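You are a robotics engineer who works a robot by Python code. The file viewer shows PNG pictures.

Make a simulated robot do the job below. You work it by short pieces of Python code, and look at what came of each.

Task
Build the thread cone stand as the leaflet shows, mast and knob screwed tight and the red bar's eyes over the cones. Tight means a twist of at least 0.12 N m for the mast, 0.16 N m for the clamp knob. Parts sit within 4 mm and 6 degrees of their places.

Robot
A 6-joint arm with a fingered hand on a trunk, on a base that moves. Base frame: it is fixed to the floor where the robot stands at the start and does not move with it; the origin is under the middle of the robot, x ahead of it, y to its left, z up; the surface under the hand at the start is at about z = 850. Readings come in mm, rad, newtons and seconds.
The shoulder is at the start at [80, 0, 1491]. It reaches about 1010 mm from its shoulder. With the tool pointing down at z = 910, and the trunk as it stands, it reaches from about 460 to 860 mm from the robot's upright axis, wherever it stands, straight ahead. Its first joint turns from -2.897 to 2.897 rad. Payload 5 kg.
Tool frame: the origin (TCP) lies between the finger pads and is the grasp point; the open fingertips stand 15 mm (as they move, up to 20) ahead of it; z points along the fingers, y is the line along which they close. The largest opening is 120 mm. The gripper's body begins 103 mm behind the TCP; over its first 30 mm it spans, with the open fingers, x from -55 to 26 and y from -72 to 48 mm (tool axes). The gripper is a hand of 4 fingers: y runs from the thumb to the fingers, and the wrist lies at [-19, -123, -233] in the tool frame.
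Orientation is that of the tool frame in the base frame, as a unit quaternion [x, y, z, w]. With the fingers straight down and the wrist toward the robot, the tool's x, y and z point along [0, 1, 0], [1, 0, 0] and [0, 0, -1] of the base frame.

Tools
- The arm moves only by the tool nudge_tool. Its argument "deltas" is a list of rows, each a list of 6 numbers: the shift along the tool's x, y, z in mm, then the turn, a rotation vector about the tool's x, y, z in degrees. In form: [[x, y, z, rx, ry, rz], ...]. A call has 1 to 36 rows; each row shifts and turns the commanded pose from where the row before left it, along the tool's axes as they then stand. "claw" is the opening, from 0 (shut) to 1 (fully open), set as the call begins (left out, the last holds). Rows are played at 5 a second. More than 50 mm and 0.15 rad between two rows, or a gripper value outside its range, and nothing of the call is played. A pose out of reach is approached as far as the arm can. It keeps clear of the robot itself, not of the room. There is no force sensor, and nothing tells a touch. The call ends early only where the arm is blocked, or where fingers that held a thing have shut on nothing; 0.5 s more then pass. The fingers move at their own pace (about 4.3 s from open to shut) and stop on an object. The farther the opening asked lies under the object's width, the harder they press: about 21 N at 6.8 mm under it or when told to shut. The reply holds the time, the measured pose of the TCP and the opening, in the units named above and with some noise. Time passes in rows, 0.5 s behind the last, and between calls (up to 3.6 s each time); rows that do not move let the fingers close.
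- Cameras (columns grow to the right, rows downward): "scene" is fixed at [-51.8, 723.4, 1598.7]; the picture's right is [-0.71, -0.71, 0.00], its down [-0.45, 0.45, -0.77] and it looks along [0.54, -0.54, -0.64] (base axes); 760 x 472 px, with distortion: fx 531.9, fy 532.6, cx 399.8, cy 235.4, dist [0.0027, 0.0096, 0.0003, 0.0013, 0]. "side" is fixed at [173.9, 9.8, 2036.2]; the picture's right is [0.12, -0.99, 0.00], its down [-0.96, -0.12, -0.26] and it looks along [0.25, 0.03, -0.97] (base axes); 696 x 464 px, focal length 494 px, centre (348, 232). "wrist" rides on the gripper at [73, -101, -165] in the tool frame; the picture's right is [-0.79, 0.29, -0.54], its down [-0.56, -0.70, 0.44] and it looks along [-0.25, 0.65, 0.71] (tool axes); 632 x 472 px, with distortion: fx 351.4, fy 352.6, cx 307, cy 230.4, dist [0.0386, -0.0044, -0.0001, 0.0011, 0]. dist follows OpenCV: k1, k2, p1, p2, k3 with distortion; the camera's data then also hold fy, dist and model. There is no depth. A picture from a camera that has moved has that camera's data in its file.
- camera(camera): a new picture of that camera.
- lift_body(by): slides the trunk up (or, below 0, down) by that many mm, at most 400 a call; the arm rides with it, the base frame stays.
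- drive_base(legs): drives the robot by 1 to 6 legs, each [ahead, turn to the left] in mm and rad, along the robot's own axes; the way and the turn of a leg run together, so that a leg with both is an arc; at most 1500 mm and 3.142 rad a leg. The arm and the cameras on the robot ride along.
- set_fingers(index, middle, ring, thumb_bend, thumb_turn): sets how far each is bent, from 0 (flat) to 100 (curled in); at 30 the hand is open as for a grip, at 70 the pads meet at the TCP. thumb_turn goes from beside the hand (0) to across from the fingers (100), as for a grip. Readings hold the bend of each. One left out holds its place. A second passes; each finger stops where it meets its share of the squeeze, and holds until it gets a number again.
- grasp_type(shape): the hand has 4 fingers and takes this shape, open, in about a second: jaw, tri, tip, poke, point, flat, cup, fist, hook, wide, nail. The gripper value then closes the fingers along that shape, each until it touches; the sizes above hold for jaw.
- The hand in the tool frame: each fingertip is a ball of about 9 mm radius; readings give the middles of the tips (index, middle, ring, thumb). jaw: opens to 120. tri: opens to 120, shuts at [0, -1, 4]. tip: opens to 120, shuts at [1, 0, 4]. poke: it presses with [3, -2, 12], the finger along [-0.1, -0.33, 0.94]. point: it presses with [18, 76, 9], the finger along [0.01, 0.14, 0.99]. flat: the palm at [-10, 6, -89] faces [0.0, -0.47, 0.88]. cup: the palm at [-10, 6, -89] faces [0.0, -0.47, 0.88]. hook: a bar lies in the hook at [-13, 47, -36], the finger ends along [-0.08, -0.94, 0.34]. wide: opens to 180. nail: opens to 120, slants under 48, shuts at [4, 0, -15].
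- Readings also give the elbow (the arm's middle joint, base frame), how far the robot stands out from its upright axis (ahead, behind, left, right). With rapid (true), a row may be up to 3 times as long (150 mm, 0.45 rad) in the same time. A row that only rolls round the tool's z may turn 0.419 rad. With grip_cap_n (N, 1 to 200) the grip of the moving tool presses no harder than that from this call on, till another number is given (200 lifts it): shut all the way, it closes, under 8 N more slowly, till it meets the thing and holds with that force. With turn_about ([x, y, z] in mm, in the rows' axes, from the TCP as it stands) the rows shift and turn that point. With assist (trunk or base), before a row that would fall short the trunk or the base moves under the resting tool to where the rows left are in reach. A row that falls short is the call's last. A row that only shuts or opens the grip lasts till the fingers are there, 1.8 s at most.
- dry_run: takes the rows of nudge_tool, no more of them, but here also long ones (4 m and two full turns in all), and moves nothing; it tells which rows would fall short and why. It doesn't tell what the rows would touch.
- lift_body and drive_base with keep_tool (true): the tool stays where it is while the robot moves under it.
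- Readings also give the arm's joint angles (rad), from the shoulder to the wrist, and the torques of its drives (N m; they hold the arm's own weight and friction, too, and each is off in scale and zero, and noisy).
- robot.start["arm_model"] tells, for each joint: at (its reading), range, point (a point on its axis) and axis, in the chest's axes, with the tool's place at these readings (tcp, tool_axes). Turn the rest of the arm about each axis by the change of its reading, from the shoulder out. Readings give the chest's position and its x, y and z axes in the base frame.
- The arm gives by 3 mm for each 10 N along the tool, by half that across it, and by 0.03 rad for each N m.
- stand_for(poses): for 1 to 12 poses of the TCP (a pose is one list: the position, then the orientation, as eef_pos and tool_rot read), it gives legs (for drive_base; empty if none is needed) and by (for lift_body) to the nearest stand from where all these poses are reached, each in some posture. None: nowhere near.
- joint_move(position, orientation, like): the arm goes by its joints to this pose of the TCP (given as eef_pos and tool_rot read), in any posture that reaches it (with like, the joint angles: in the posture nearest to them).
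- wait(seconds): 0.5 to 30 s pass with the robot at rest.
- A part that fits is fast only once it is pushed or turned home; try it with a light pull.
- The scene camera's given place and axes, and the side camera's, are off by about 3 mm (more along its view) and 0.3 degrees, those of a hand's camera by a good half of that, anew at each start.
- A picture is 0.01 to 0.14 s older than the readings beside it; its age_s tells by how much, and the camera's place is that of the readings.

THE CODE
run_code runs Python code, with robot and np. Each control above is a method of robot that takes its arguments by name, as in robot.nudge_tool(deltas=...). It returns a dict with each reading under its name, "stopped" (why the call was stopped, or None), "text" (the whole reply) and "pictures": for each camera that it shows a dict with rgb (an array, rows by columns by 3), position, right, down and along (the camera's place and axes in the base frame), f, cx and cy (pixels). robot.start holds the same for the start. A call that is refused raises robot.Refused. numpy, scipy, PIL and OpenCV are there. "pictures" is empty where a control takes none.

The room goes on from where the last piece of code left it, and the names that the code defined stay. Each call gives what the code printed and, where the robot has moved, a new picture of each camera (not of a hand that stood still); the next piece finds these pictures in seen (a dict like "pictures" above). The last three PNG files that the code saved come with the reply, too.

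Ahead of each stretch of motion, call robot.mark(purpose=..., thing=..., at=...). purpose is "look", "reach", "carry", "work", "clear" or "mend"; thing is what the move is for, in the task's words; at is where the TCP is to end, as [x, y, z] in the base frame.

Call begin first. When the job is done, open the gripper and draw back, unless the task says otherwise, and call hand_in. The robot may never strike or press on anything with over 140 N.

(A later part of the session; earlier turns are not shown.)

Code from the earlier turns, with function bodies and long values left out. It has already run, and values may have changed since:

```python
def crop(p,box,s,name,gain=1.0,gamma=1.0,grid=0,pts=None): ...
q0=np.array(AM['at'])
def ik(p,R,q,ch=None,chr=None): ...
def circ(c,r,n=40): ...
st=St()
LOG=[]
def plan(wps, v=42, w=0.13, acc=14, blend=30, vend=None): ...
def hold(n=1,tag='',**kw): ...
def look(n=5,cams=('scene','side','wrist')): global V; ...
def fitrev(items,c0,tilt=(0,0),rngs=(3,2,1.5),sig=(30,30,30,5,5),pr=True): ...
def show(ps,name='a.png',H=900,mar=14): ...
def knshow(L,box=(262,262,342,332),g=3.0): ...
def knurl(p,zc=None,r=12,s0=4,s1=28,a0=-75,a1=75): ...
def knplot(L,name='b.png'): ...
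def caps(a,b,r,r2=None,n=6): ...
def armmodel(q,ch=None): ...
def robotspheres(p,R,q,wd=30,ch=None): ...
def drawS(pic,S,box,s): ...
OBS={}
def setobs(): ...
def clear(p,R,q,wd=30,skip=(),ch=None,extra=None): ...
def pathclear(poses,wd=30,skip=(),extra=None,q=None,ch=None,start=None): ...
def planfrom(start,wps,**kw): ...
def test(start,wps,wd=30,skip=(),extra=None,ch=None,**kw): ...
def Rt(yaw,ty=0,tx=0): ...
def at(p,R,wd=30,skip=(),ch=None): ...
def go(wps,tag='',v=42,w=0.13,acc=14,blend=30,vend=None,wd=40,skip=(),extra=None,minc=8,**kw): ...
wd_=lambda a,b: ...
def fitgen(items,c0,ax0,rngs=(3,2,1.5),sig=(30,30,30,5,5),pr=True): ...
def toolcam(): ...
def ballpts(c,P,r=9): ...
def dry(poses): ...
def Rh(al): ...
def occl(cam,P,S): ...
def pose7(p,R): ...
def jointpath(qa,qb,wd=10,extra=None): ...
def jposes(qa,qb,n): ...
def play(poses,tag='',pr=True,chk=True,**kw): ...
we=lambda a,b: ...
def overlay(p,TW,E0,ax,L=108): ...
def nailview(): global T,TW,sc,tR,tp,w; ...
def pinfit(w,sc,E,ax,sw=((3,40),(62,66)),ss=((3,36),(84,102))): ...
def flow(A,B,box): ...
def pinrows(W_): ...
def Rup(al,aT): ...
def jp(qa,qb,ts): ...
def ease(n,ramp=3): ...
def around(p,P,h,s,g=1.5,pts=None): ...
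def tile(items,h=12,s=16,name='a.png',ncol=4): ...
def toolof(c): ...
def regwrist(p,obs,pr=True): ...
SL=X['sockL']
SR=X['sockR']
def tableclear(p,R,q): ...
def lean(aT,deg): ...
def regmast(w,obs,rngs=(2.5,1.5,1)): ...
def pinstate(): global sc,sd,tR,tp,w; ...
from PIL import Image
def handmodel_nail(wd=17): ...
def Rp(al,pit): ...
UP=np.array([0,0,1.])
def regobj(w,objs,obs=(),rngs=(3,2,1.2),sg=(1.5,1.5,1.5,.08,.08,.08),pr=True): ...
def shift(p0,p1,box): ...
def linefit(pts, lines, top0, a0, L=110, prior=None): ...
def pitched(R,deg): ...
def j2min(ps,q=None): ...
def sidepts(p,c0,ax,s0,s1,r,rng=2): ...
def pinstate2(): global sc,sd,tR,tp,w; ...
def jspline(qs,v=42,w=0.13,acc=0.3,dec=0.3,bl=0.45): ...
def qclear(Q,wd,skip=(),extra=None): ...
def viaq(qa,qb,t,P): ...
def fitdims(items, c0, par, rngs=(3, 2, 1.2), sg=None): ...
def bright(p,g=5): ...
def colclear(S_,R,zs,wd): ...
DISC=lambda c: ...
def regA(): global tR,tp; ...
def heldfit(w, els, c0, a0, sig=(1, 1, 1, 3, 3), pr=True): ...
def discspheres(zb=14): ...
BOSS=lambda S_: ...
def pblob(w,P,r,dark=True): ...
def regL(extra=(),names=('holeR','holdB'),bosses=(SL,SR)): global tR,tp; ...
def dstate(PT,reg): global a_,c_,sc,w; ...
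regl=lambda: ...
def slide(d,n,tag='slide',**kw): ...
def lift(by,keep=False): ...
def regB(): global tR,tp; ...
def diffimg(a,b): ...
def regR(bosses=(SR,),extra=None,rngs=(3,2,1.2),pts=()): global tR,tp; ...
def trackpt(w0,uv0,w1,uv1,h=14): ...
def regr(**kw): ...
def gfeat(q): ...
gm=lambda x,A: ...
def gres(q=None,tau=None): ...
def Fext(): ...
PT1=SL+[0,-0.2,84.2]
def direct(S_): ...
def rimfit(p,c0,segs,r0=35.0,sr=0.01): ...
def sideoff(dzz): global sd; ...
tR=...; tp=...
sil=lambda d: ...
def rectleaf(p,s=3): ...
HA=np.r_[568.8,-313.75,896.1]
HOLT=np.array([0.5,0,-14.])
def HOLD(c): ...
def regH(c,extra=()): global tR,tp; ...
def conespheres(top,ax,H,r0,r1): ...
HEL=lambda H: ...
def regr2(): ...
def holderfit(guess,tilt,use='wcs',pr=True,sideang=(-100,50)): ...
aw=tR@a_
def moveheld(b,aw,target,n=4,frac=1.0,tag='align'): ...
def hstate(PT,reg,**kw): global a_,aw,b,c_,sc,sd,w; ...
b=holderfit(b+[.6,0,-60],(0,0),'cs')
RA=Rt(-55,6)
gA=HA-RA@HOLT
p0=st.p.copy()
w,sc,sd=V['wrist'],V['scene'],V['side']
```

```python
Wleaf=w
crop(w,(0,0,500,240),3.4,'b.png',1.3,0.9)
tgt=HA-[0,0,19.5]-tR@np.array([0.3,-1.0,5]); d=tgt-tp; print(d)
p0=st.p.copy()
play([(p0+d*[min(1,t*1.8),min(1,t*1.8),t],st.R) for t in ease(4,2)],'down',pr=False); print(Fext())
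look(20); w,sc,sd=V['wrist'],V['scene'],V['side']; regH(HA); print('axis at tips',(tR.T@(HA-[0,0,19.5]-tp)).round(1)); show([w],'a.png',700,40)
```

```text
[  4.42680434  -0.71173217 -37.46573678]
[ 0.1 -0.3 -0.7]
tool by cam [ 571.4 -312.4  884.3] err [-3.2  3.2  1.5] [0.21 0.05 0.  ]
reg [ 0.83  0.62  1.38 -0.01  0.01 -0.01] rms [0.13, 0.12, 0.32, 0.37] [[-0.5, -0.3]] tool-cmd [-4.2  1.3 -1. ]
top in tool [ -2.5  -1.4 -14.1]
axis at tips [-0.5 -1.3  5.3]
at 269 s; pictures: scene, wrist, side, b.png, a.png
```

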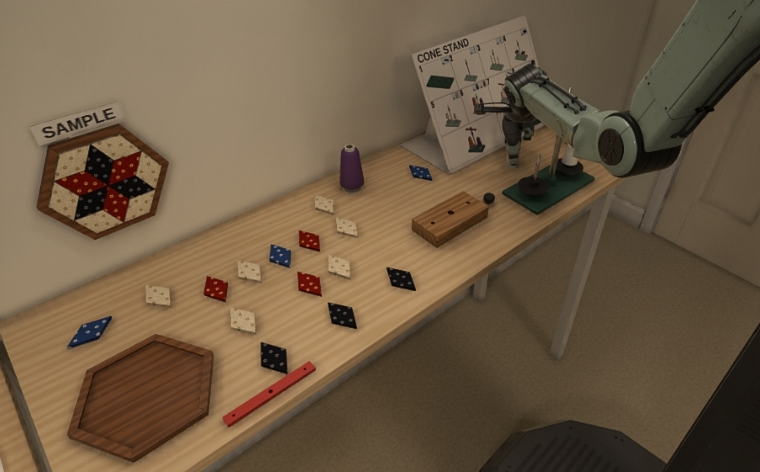

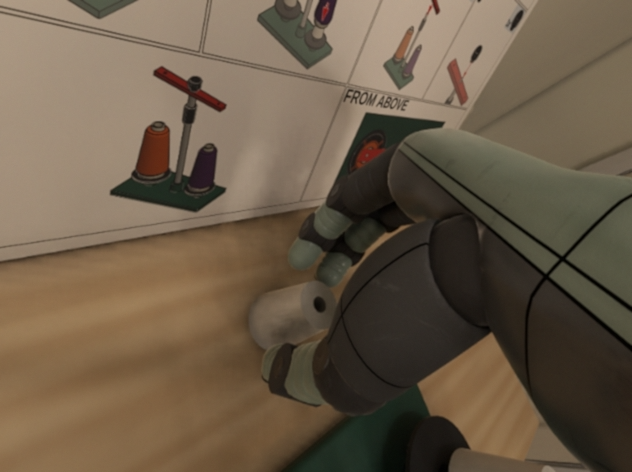

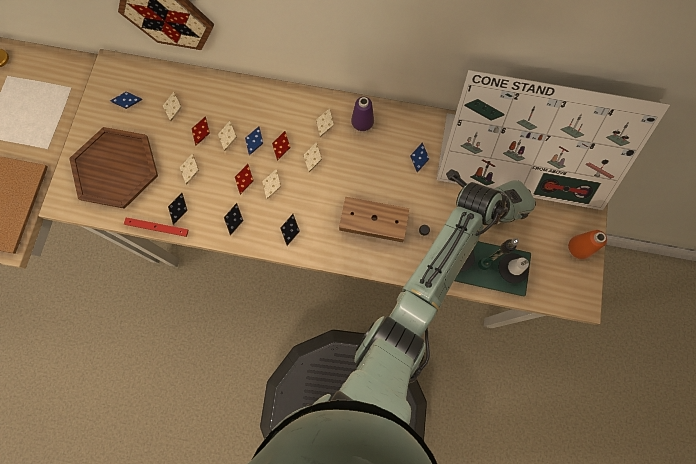

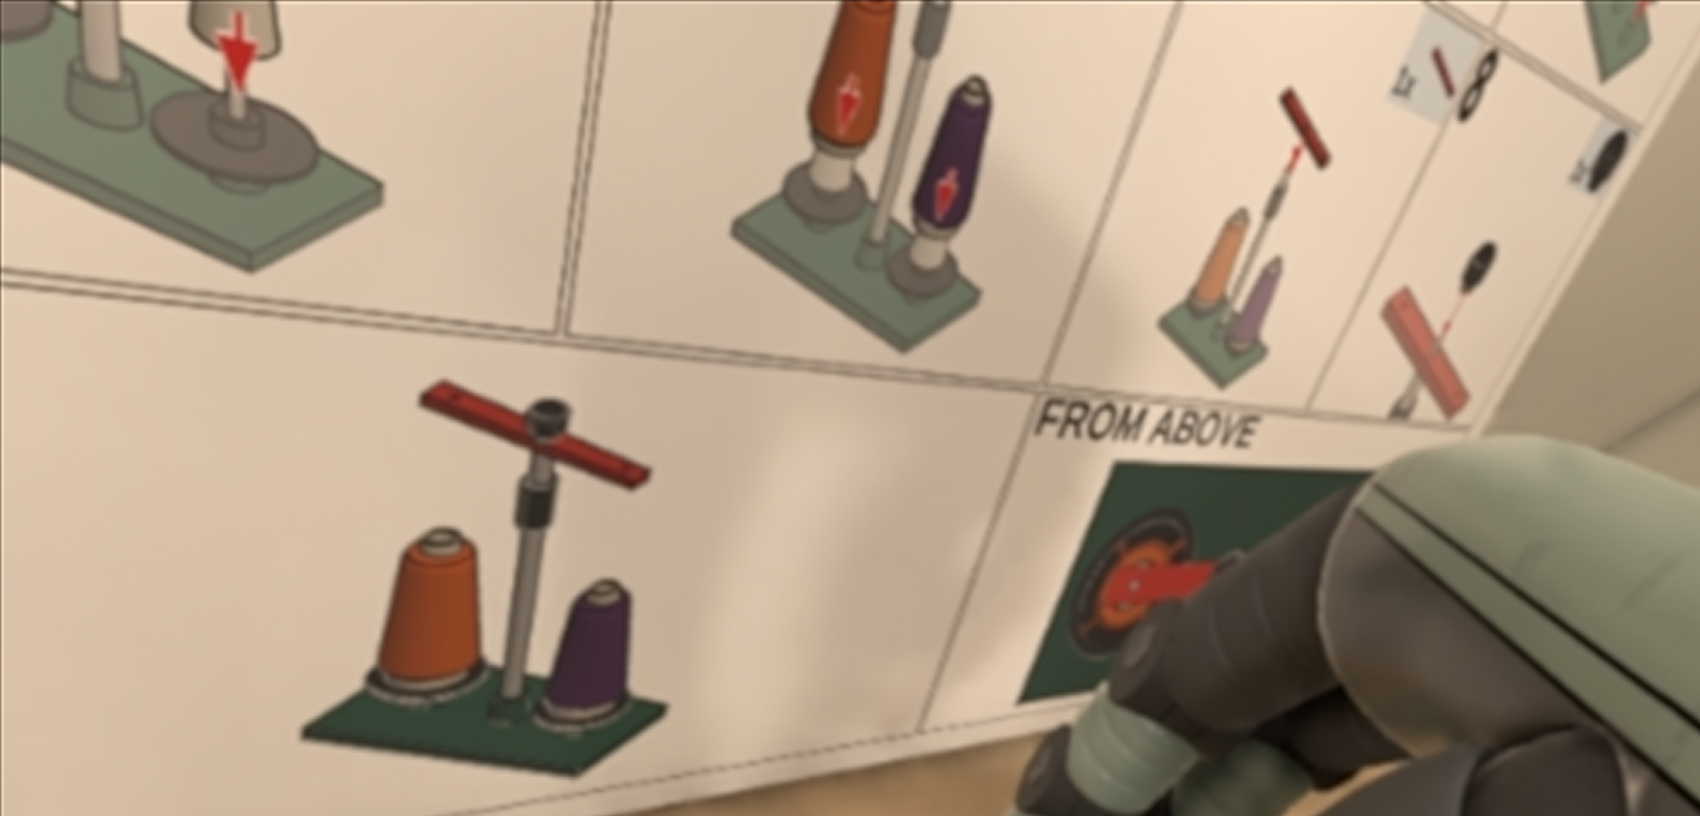

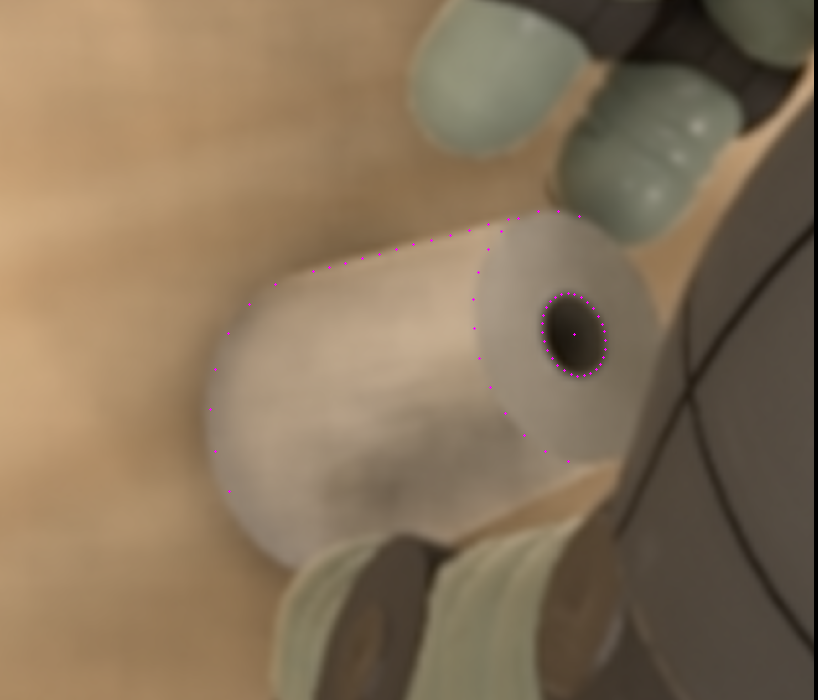

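```python
topT=tR.T@(HA-tp); axT=tR.T@UP
i=[k for k,l in enumerate(LOG) if l['tag']=='shut'][-1]; print(LOG[i-1]['r']['clock'],LOG[i]['r']['clock'],LOG[i]['r']['gripper_width'],LOG[i+1]['r']['gripper_width'])
hold(3,'shut',claw=0,grip_cap_n=7)
look(20); w,sc,sd=V['wrist'],V['scene'],V['side']
c_,a_=heldfit(w,HEL(45),topT,axT,sig=(1,1,1,2,2)); print(c_,np.degrees((tR@a_)[:2]),Fext())
exH=conespheres(c_,a_,45,13.25,18)
RL=Rt(-12,6); bT=c_-45*a_
hov=PT1+[0,0,28]-RL@bT+[3,0,1]
p0=st.p.copy()
for wp in ([((p0[0],p0[1],940),None,30),((520,-245,1030),Rt(-42,6),50),(hov,RL)],[((p0[0],p0[1]+5,950),None,40),((500,-225,1035),Rt(-38,6),50),(hov,RL)],[((p0[0],p0[1]+5,950),None,40),((485,-222,1035),Rt(-30,6),40),(hov,RL)]):
    ps=plan(wp); print(len(ps),pathclear(ps,30,('holdA',),exH))
```

```text
252.0 254.9 20.7 20.5
shut t 271.3 stop: None | cmd [ 574.6 -315.6  882.8] yaw -55.0 err [-2.5  2.8  1.6] rot [0.16 0.18 0.08] w 20.5 ch 1556.2
    tips [[10.8, 17.4, 4.5], [-11.3, 21.1, 5.4], [-31.8, -7.3, -72.2], [0.7, -20.7, 3.5]] bend [65.0, 62.0, 99.0, 63.0, 100.0] tau [0.44, 14.19, -0.12, 10.57, -0.93, 0.72, 0.08]
tool by cam [ 571.5 -312.5  884.5] err [-3.1  3.1  1.7] [0.22 0.06 0.  ]
fit [-4.11 -0.25 13.14 -6.8   0.3 ] sd [0.29 0.4  0.6  0.32 0.29] rms px [0.1, 0.18, 0.35, 0.26]
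[ -4.10867728   0.24839264 -13.14185878] [-0.74120705 -0.45244096] [-0.4  0.3  0.4]
11 {'ikerr': 0.0, 'mast': 19.8, 'pin1': 30.0, 'leaflet': 36.2, 'jm': 0.44}
11 {'ikerr': 0.0, 'mast': 19.8, 'pin1': 30.0, 'leaflet': 36.2, 'jm': 0.44}
11 {'ikerr': 0.0, 'mast': 19.8, 'pin1': 30.0, 'leaflet': 36.1, 'jm': 0.44}
at 271 s; pictures: scene, wrist, side
```

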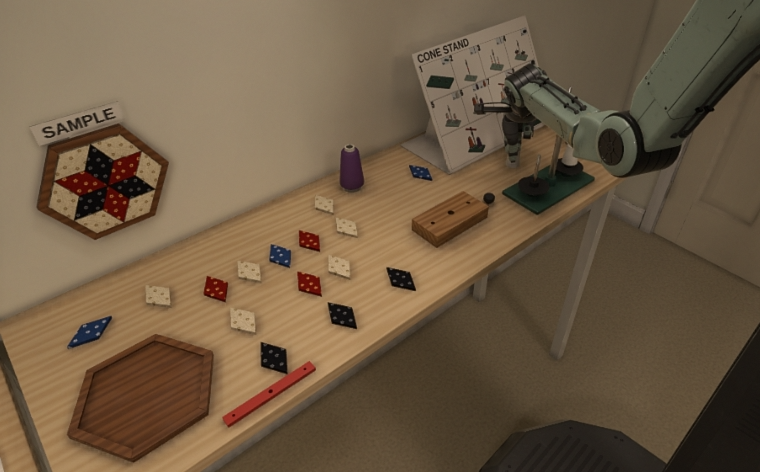

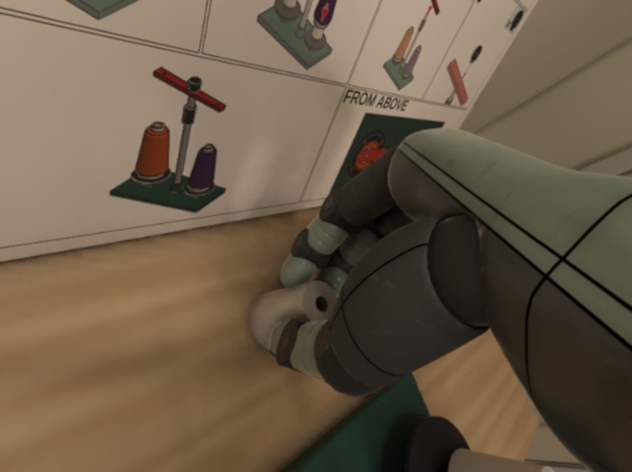

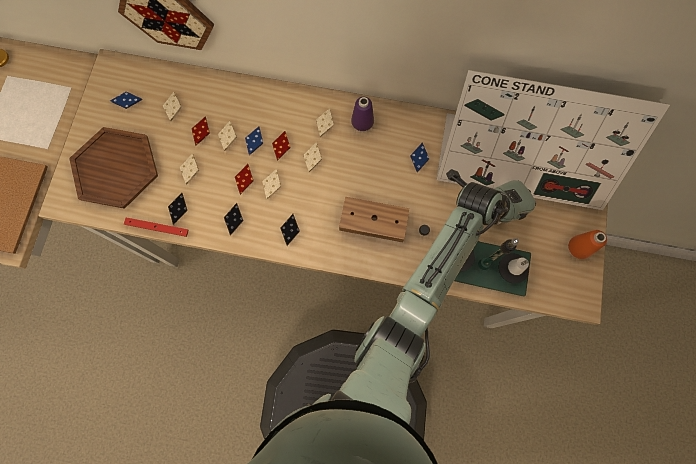

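```python
topT,axT=c_.copy(),a_.copy()
robot.mark(purpose='carry',thing='second cone holder',at=[float(SL[0]),float(SL[1]),930.0])
del OBS['holdA']
go([((p0[0],p0[1]+5,950),None,40),((500,-225,1035),Rt(-38,6),50),(hov,RL)],'holder to pin1',wd=30,extra=exH,vend=9,acc=11)
look(20); w,sc,sd=V['wrist'],V['scene'],V['side']
DISC1=[(SL+[.45,-1.1,1],('c',0,35.3,-80,40))]
Image.fromarray(np.hstack([around(sc,PT1,45,7),around(w,PT1,90,3.5)])).save('a.png')
```

```text
clearance {'ikerr': 0.0, 'mast': 19.8, 'pin1': 30.0, 'leaflet': 35.9, 'jm': 0.44} 12 rows
holder to pin1 t 274.1 stop: None | cmd [ 453.7 -223.5 1027.6] yaw -12.0 err [-1.8  3.7  2.9] rot [ 0.03 -0.23 -0.1 ] w 20.9 ch 1556.2
    tips [[12.0, 16.8, 4.6], [-11.3, 21.1, 5.4], [-33.2, -5.4, -76.9], [0.2, -20.3, 2.9]] bend [65.0, 62.0, 100.0, 63.0, 100.0] tau [0.17, 8.11, -0.11, 10.27, 0.52, 0.89, 0.18]
tool by cam [ 450.6 -220.4 1030.5] err [-3.1  3.1  2.9] [ 0.06 -0.05  0.02]
at 274 s; pictures: scene, wrist, side, a.png
```

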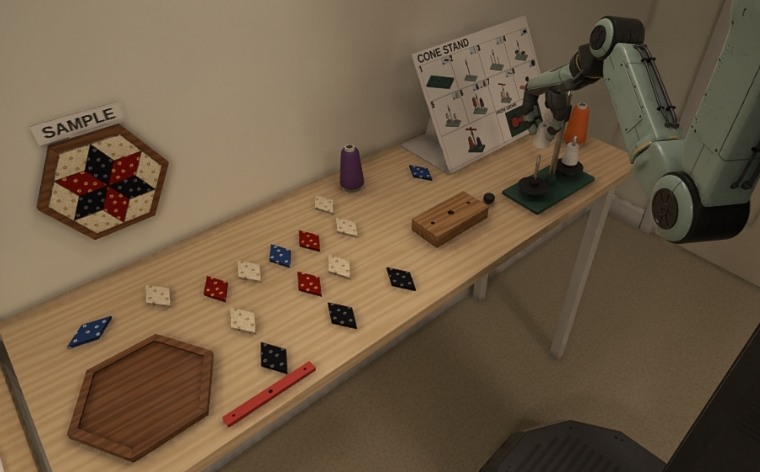

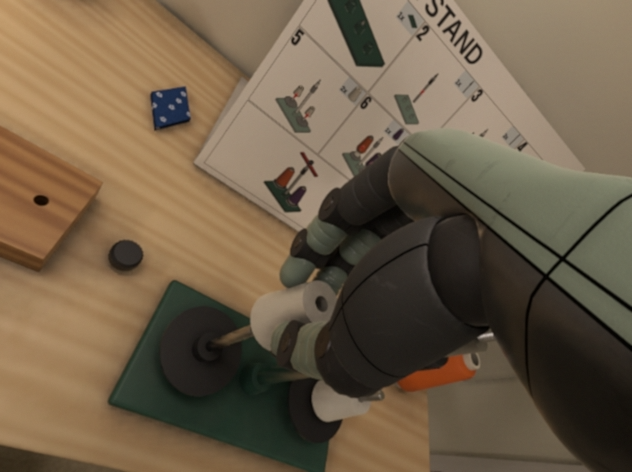

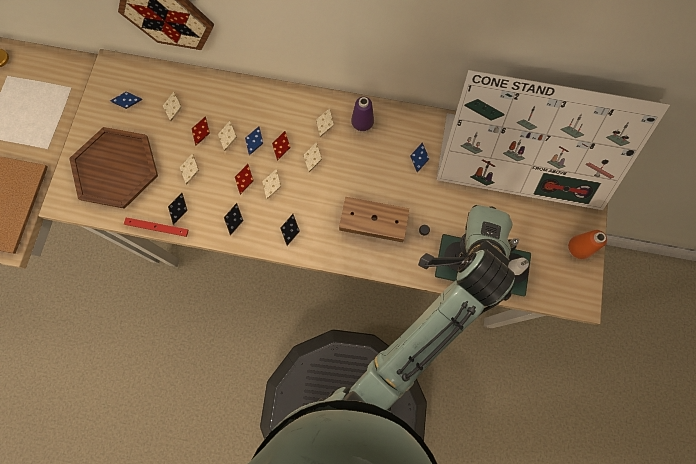

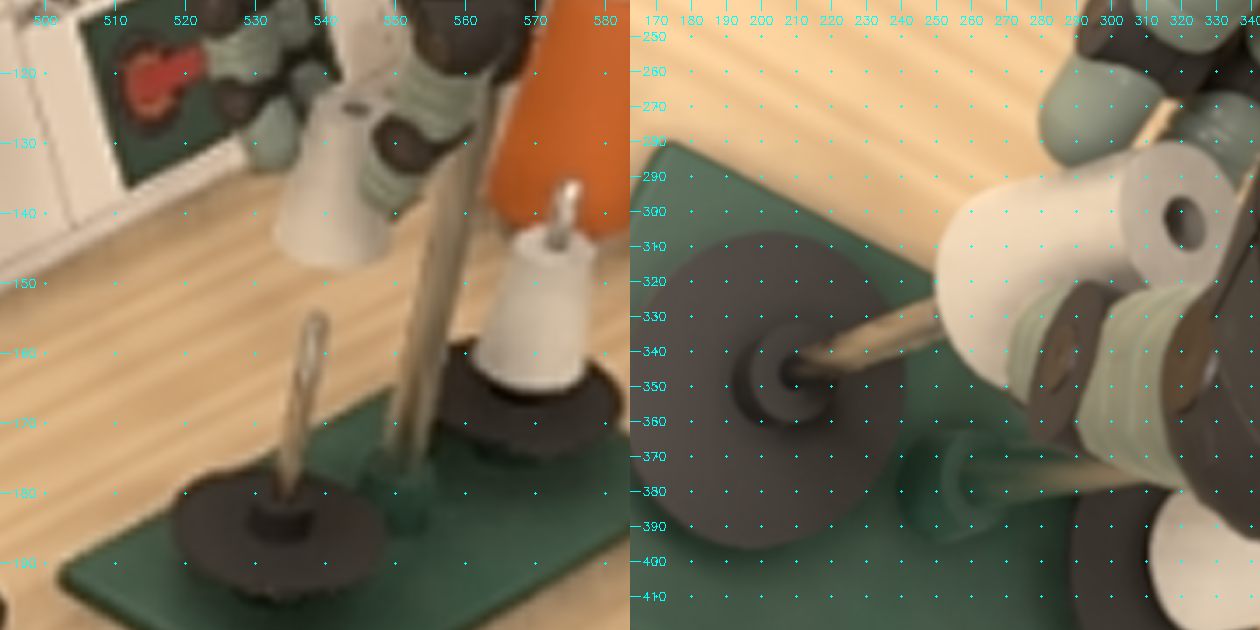

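```python
D1=SL+[.45,-1.1,1]
H2=SR+[-.38,-.21,16.3]
def regl3():
    regL([(D1,('c',3,35.3,110,250)),(D1,('c',0,35.3,-70,70)),(H2,('c',0,18,-80,40)),(SL,('s',30,60,3.8,3.8,(1,-1)))],names=('holeR',),bosses=())
hstate(PT1,regl3,use='wc')
im1=np.array(Image.open('a.png'))
regl3(); show([w],'b.png',800,10)
x=fitrev([(sc,('s',-60,-3,3.8,3.8,(1,-1))),(sc,('c',0,3.8,100,260)),(w,('s',-58,-22,3.8,3.8,(1,-1)))],PT1,(0,0),rngs=(1.2,1,1),sig=(2,2,2,.5,.5)); print(x[:3]-PT1); show([sc,w],'c.png',600)
```

```text
tool by cam [ 450.6 -220.4 1030.5] err [-3.1  3.1  2.9] [ 0.06 -0.05  0.02]
reg [ 0.69  0.15 -0.47  0.03 -0.01 -0.03] rms [0.32, 0.74, 0.31, 0.28] [[-0.7, -0.0]] tool-cmd [-3.1  2.3  1.8]
fit [ 450.23 -223.79  996.99    0.39   -0.42] sd [0.31 0.35 0.64 0.3  0.3 ] rms px [0.18, 0.34, 0.22, 0.21]
held [ -3.8   0.  -13.5] tilt [ 0.4 -0.4] wrist [-0.92  2.42 31.13] joint [-0.49  1.84 29.89]
reg [ 0.69  0.15 -0.47  0.03 -0.01 -0.03] rms [0.32, 0.74, 0.31, 0.28] [[-0.7, -0.0]] tool-cmd [-3.1  2.3  1.8]
fit [ 449.13 -223.24  969.07   -0.09   -0.1 ] sd [0.77 1.2  0.87 0.39 0.47] rms px [0.34, 0.16, 0.2]
[-1.58377293  2.39203302  1.96815043]
at 274 s; pictures: a.png, b.png, c.png
```

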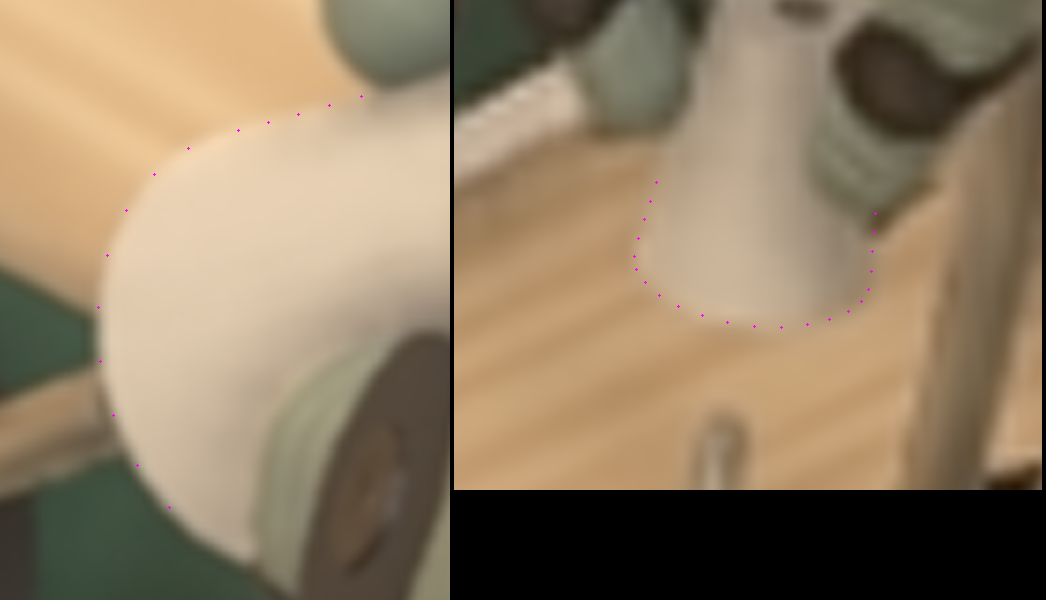

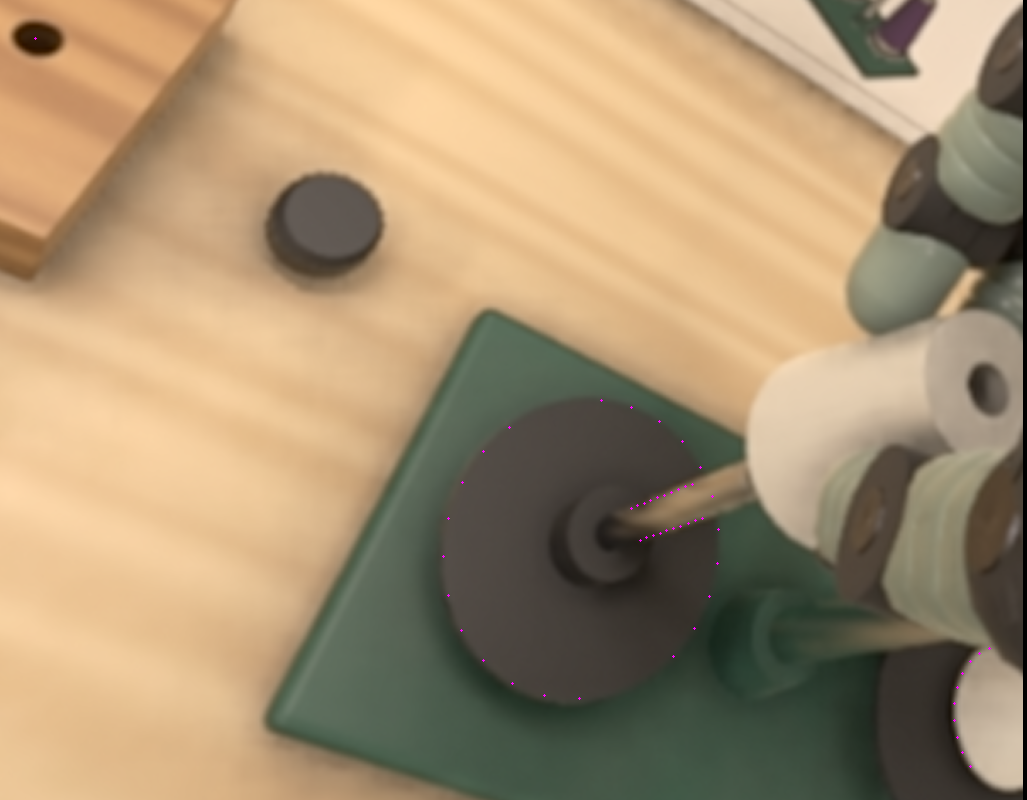

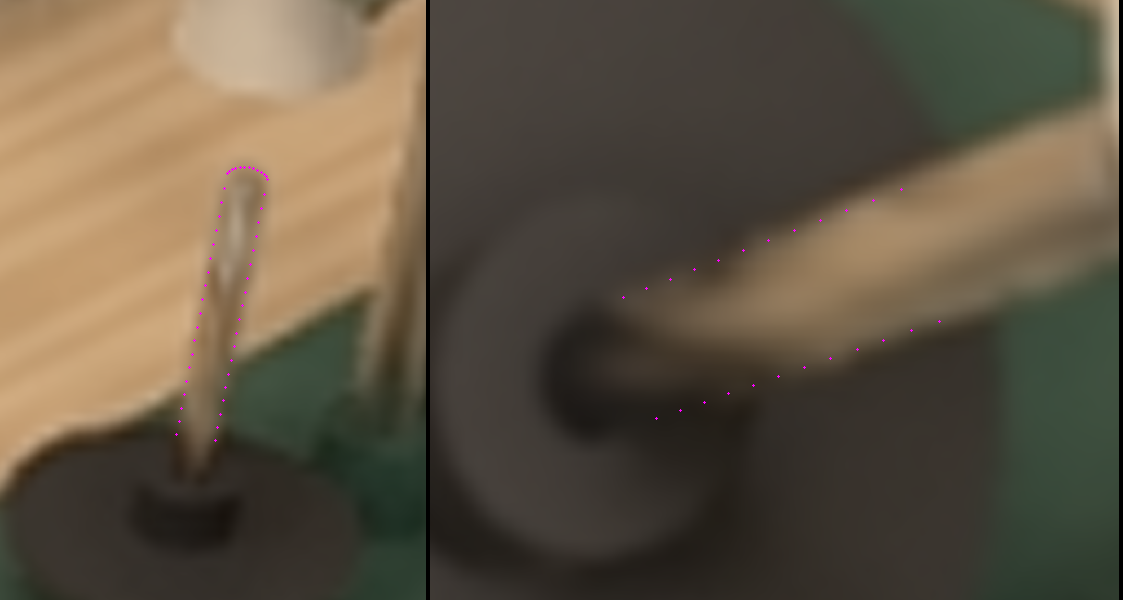

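```python
pts=np.vstack([w['cam'].proj(circ(PT1,3.8,30)),w['cam'].proj(circ(D1+[0,0,15],4.4,30)),w['cam'].proj(circ(D1+[0,0,15],10,40)),w['cam'].proj(circ(b,18,60))])
crop(w,(190,310,270,370),18,'a.png',1.8,0.8,0,pts)
```

```text
at 274 s; pictures: a.png
```

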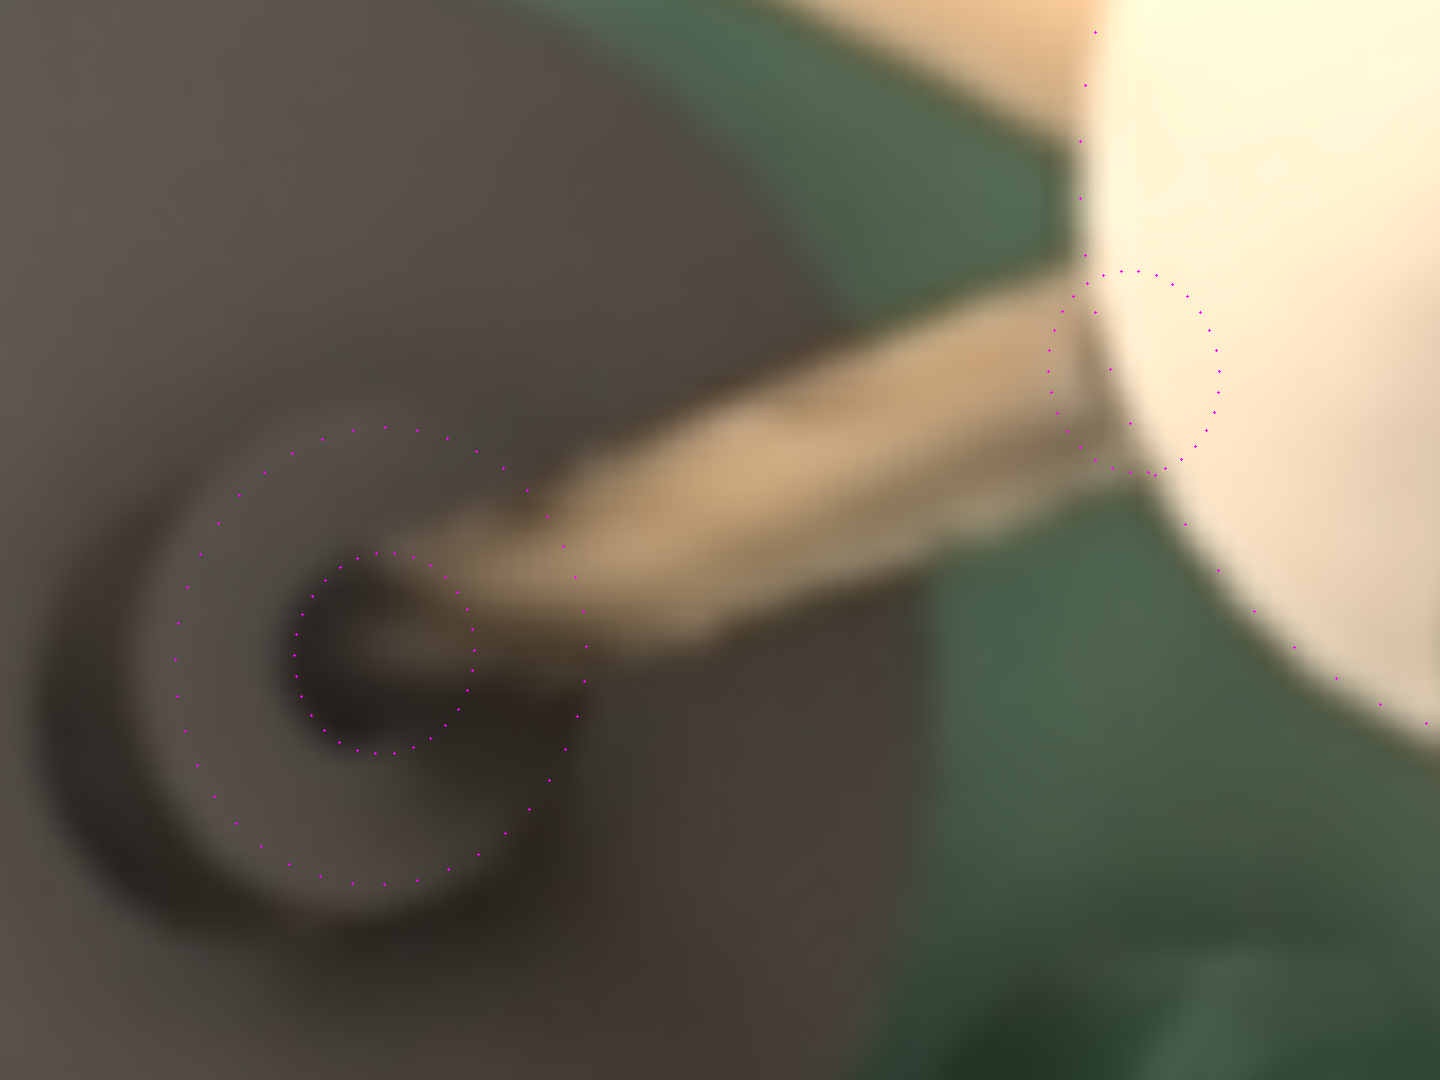

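```python
moveheld(b+[-.1,.2,0],aw,PT1+[0,0,3.5],n=4,frac=0.5)
hstate(PT1,regl3,use='wc')
```

```text
F [ 0.3 -0.3 -0.4]
tool by cam [ 450.4 -224.1 1003.1] err [-3.7  1.3  1.9] [ 0.11 -0.11 -0.11]
reg [-0.48 -0.54 -0.8   0.03 -0.04 -0.02] rms [0.31, 0.68, 0.14, 0.41] [[-0.4, -0.0]] tool-cmd [-3.5  1.9  0.4]
fit [ 450.27 -226.06  969.41    0.34   -0.29] sd [0.3  0.34 0.62 0.3  0.3 ] rms px [0.19, 0.25, 0.12, 0.21]
held [ -3.8  -0.  -13.7] tilt [ 0.4 -0.3] wrist [-1.    0.11  3.53] joint [-0.45 -0.43  2.31]
at 275 s; pictures: scene, wrist, side, a.png
```

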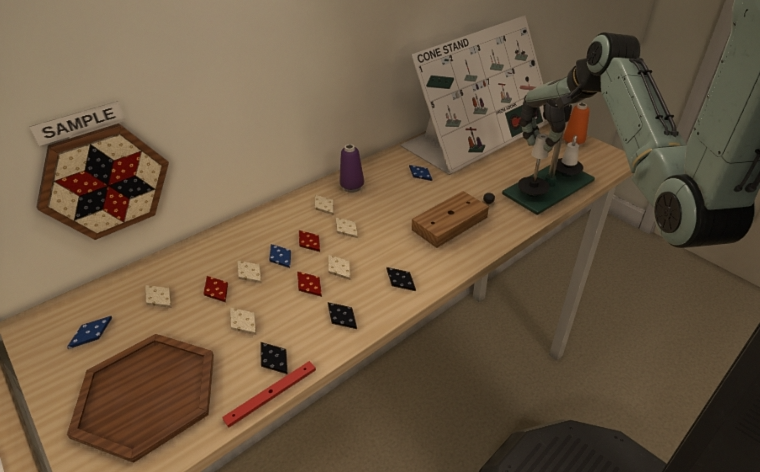

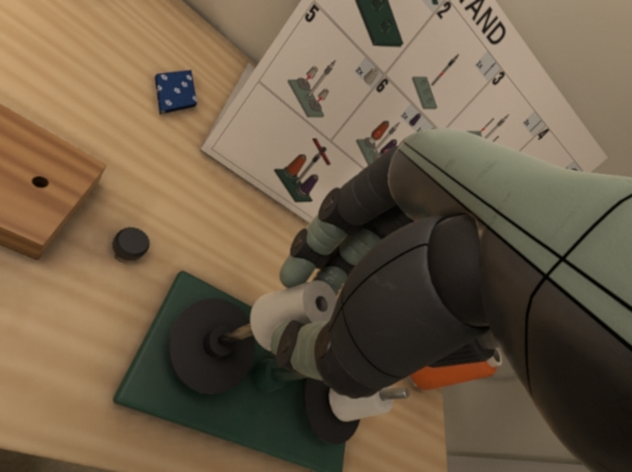

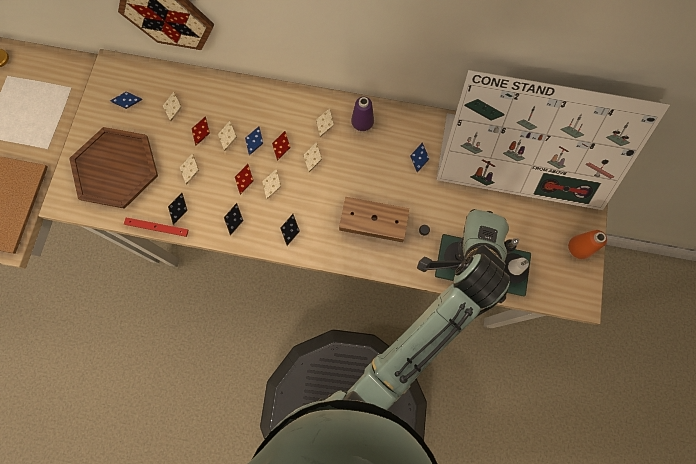

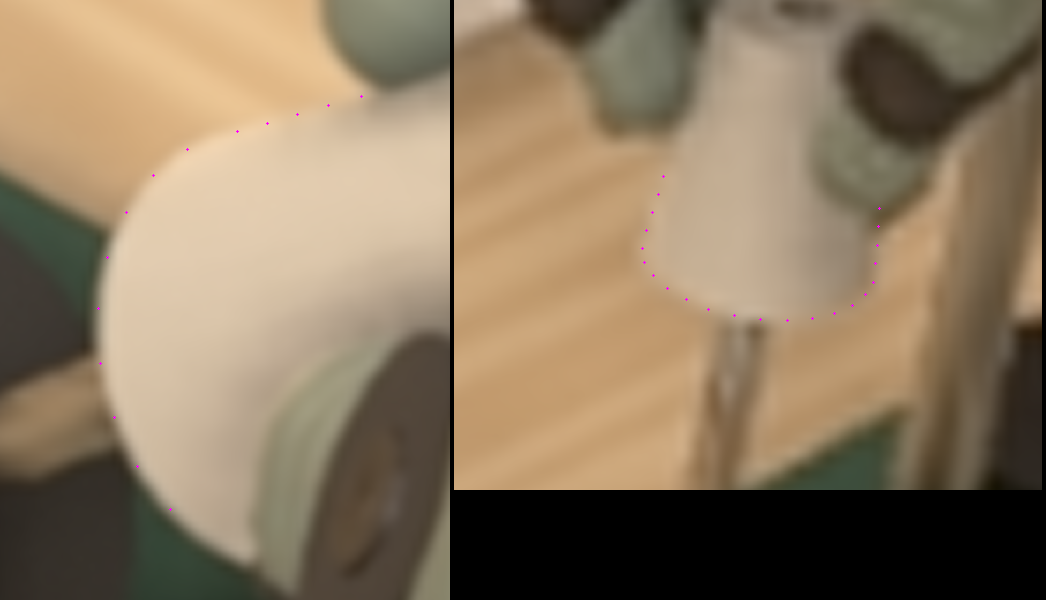

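```python
p0=st.p.copy()
play([(p0+[0.55,0.1,-1.5],st.R),(p0+[0.55,0.1,-3.7],st.R),(p0+[0.55,0.1,-5.7],st.R)],'on',pr=False); print(Fext())
hstate(PT1,regl3,use='wc')
```

```text
[-0.7  0.3  1.5]
tool by cam [ 452.  -223.3  997.9] err [-2.7  2.   2.4] [-0.   -0.03 -0.13]
reg [-0.51 -0.13 -1.46  0.02 -0.03 -0.02] rms [0.16, 0.62, 0.42, 0.52] [[-0.4, -0.0]] tool-cmd [-3.2  2.7  1.2]
fit [ 451.14 -225.3   964.34    0.44   -0.22] sd [0.29 0.34 0.61 0.3  0.3 ] rms px [0.2, 0.23, 0.2, 0.15]
held [ -3.8  -0.  -13.7] tilt [ 0.5 -0.2] wrist [-0.17  0.95 -1.38] joint [ 0.42  0.33 -2.76]
at 276 s; pictures: scene, wrist, side, a.png
```

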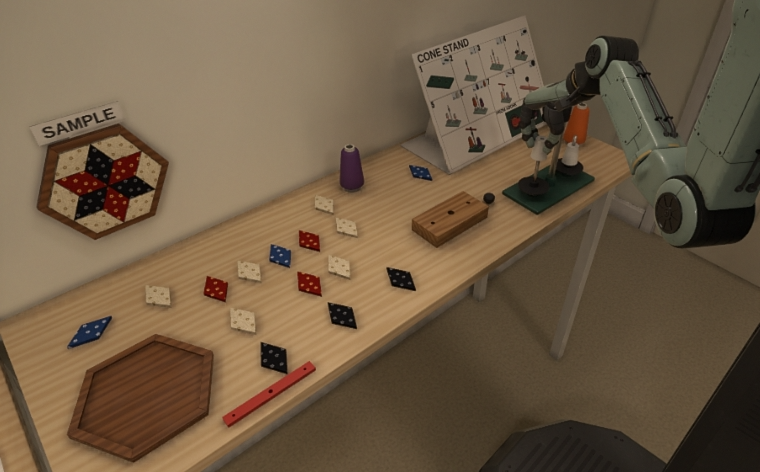

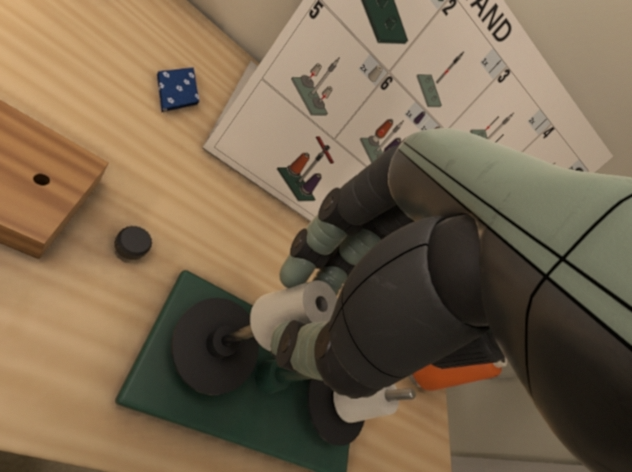

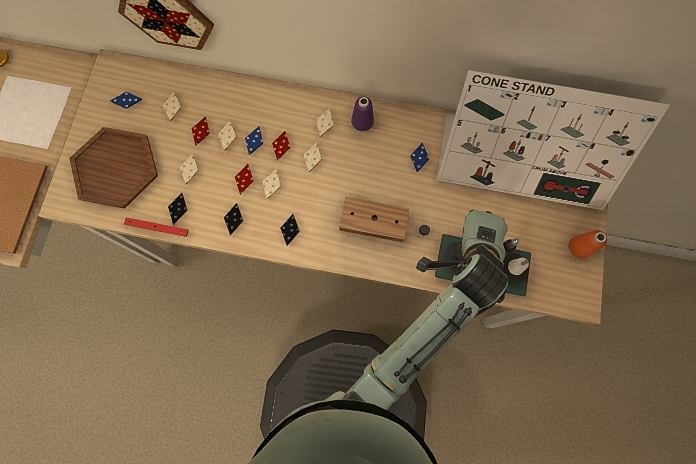

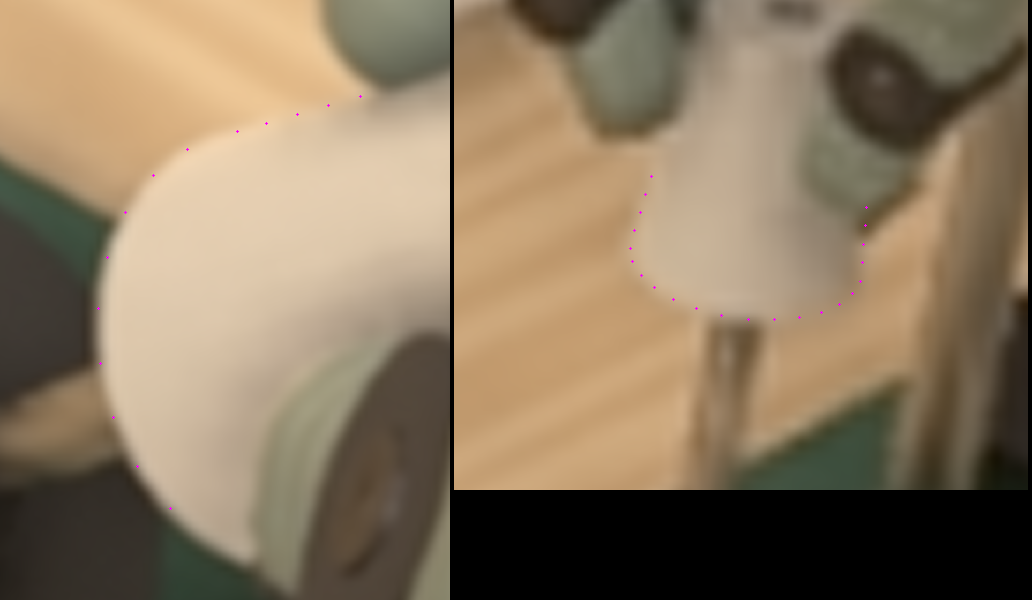

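```python
slide([-0.2,-0.5,-3],1); F=Fext(); print(F)
if F[2]<2.2:
    slide([0,0,-57],7); print(Fext())
hstate(SL,lambda:regL([(D1,('c',3,35.3,200,250)),(D1,('c',0,35.3,-70,70)),(H2,('c',0,18,-40,40))],names=('holeR',),bosses=()),use='wc')
```

```text
[ 0.5 -0.3 -0.4]
[-0.9  0.8  1.4]
tool by cam [ 450.7 -224.1  936. ] err [-3.8  1.7  0.5] [ 0.14 -0.12 -0.17]
reg [ 0.77 -0.23 -1.43  0.03 -0.02 -0.09] rms [0.28, 0.58, 0.1] [[-0.5, 0.1]] tool-cmd [-4.   1.4  0.2]
fit [ 450.99 -225.92  903.01   -1.05   -1.9 ] sd [0.32 0.34 0.63 0.29 0.3 ] rms px [0.24, 0.21, 0.12, 0.29]
held [ -3.9  -0.4 -13.5] tilt [-1.1 -1.9] wrist [-0.4   0.23 21.66] joint [ 0.28 -0.49 20.11]
at 279 s; pictures: scene, wrist, side, a.png
```

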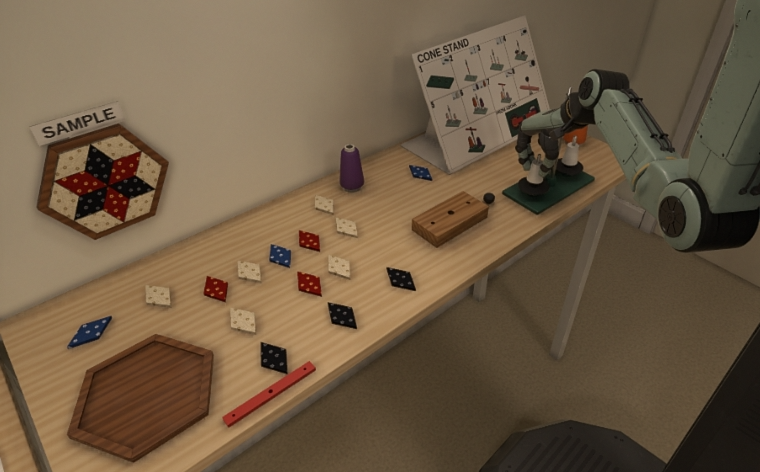

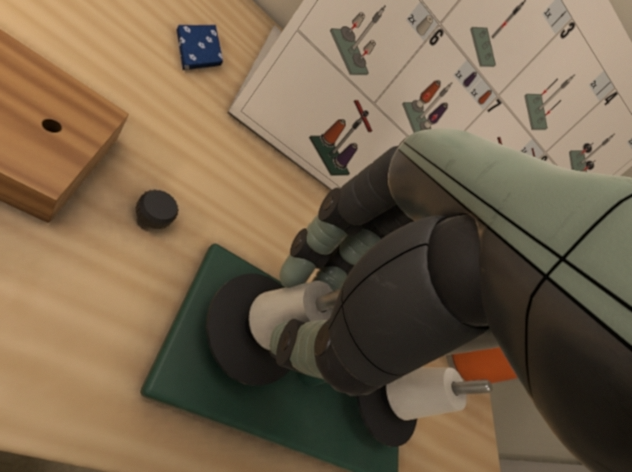

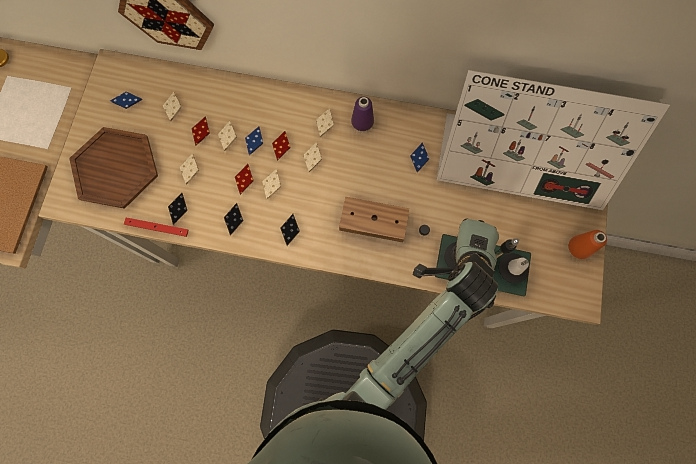

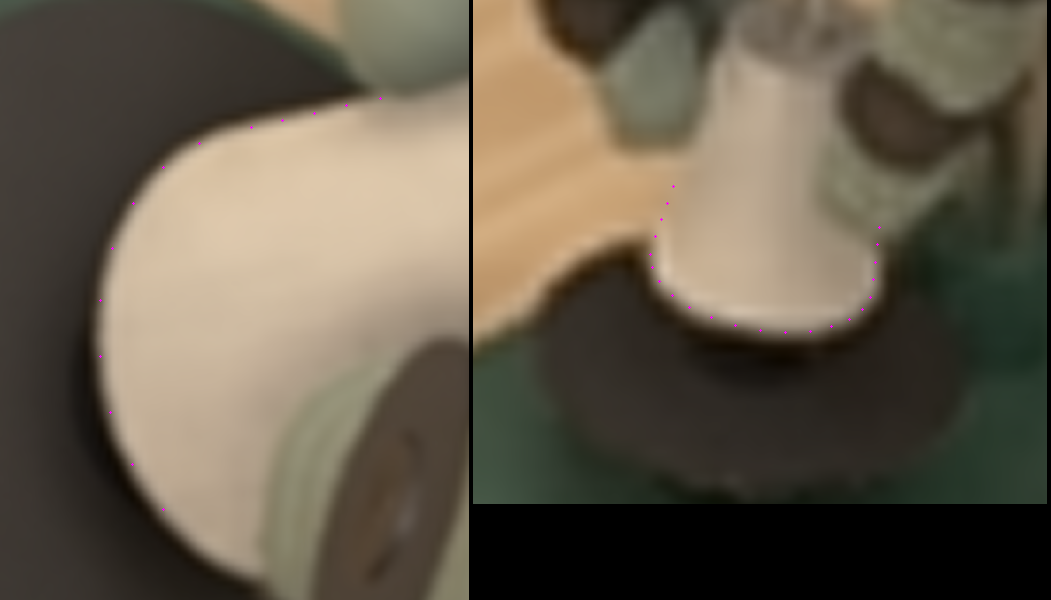

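```python
slide([0.5,0.3,-6],2); print(Fext())
regl4=lambda:regL([(D1,('c',3,35.3,200,250)),(D1,('c',0,35.3,-70,70)),(H2,('c',0,18,-40,40))],names=('holeR',),bosses=())
hstate(SL,regl4,use='wc'); Wk4=w
OBS['hold1']=[(SL[0],SL[1],899,920,18),(SL[0],SL[1],920,944.2,16)]
PU=np.array([785.9,43.35,963.]); OR=np.array([514.8,-521.3,963.3])
Image.fromarray(np.vstack([np.hstack([around(sc,PU-[0,0,55],36,9),around(sd,PU-[0,0,55],36,9)]),np.hstack([around(sc,OR-[0,0,55],36,9),around(sd,OR-[0,0,55],36,9)])])).save('b.png')
for z in (925,940,1000):
    print(z,[(y,at(np.r_[PU[:2],z],Rt(y),65,('purple',))) for y in range(-40,41,20)])
```

```text
[-1.8  0.8  4.7]
tool by cam [ 450.8 -223.3  931.7] err [-4.2  2.2  2.2] [ 0.1  -0.08 -0.12]
reg [ 1.02 -0.79 -1.37  0.03 -0.02 -0.03] rms [0.17, 0.51, 0.2] [[-0.3, -0.0]] tool-cmd [-3.9  2.   2.2]
fit [ 451.18 -225.66  899.09   -0.18   -0.93] sd [0.31 0.34 0.64 0.29 0.29] rms px [0.22, 0.26, 0.18, 0.22]
held [ -3.9   0.1 -13.2] tilt [-0.1 -0.9] wrist [ 0.02  0.3  17.36] joint [ 0.47 -0.24 16.19]
925 [(-40, 'wall 16'), (-20, 'wall 10'), (0, 'wall 10'), (20, 'wall 11'), (40, 'wall 15')]
940 [(-40, 'wall 16'), (-20, 'wall 10'), (0, 'wall 10'), (20, 'wall 11'), (40, 'wall 15')]
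1000 [(-40, 'wall 16'), (-20, 'wall 10'), (0, 'wall 10'), (20, 'wall 11'), (40, 'wall 15')]
at 279 s; pictures: scene, wrist, side, a.png, b.png
```

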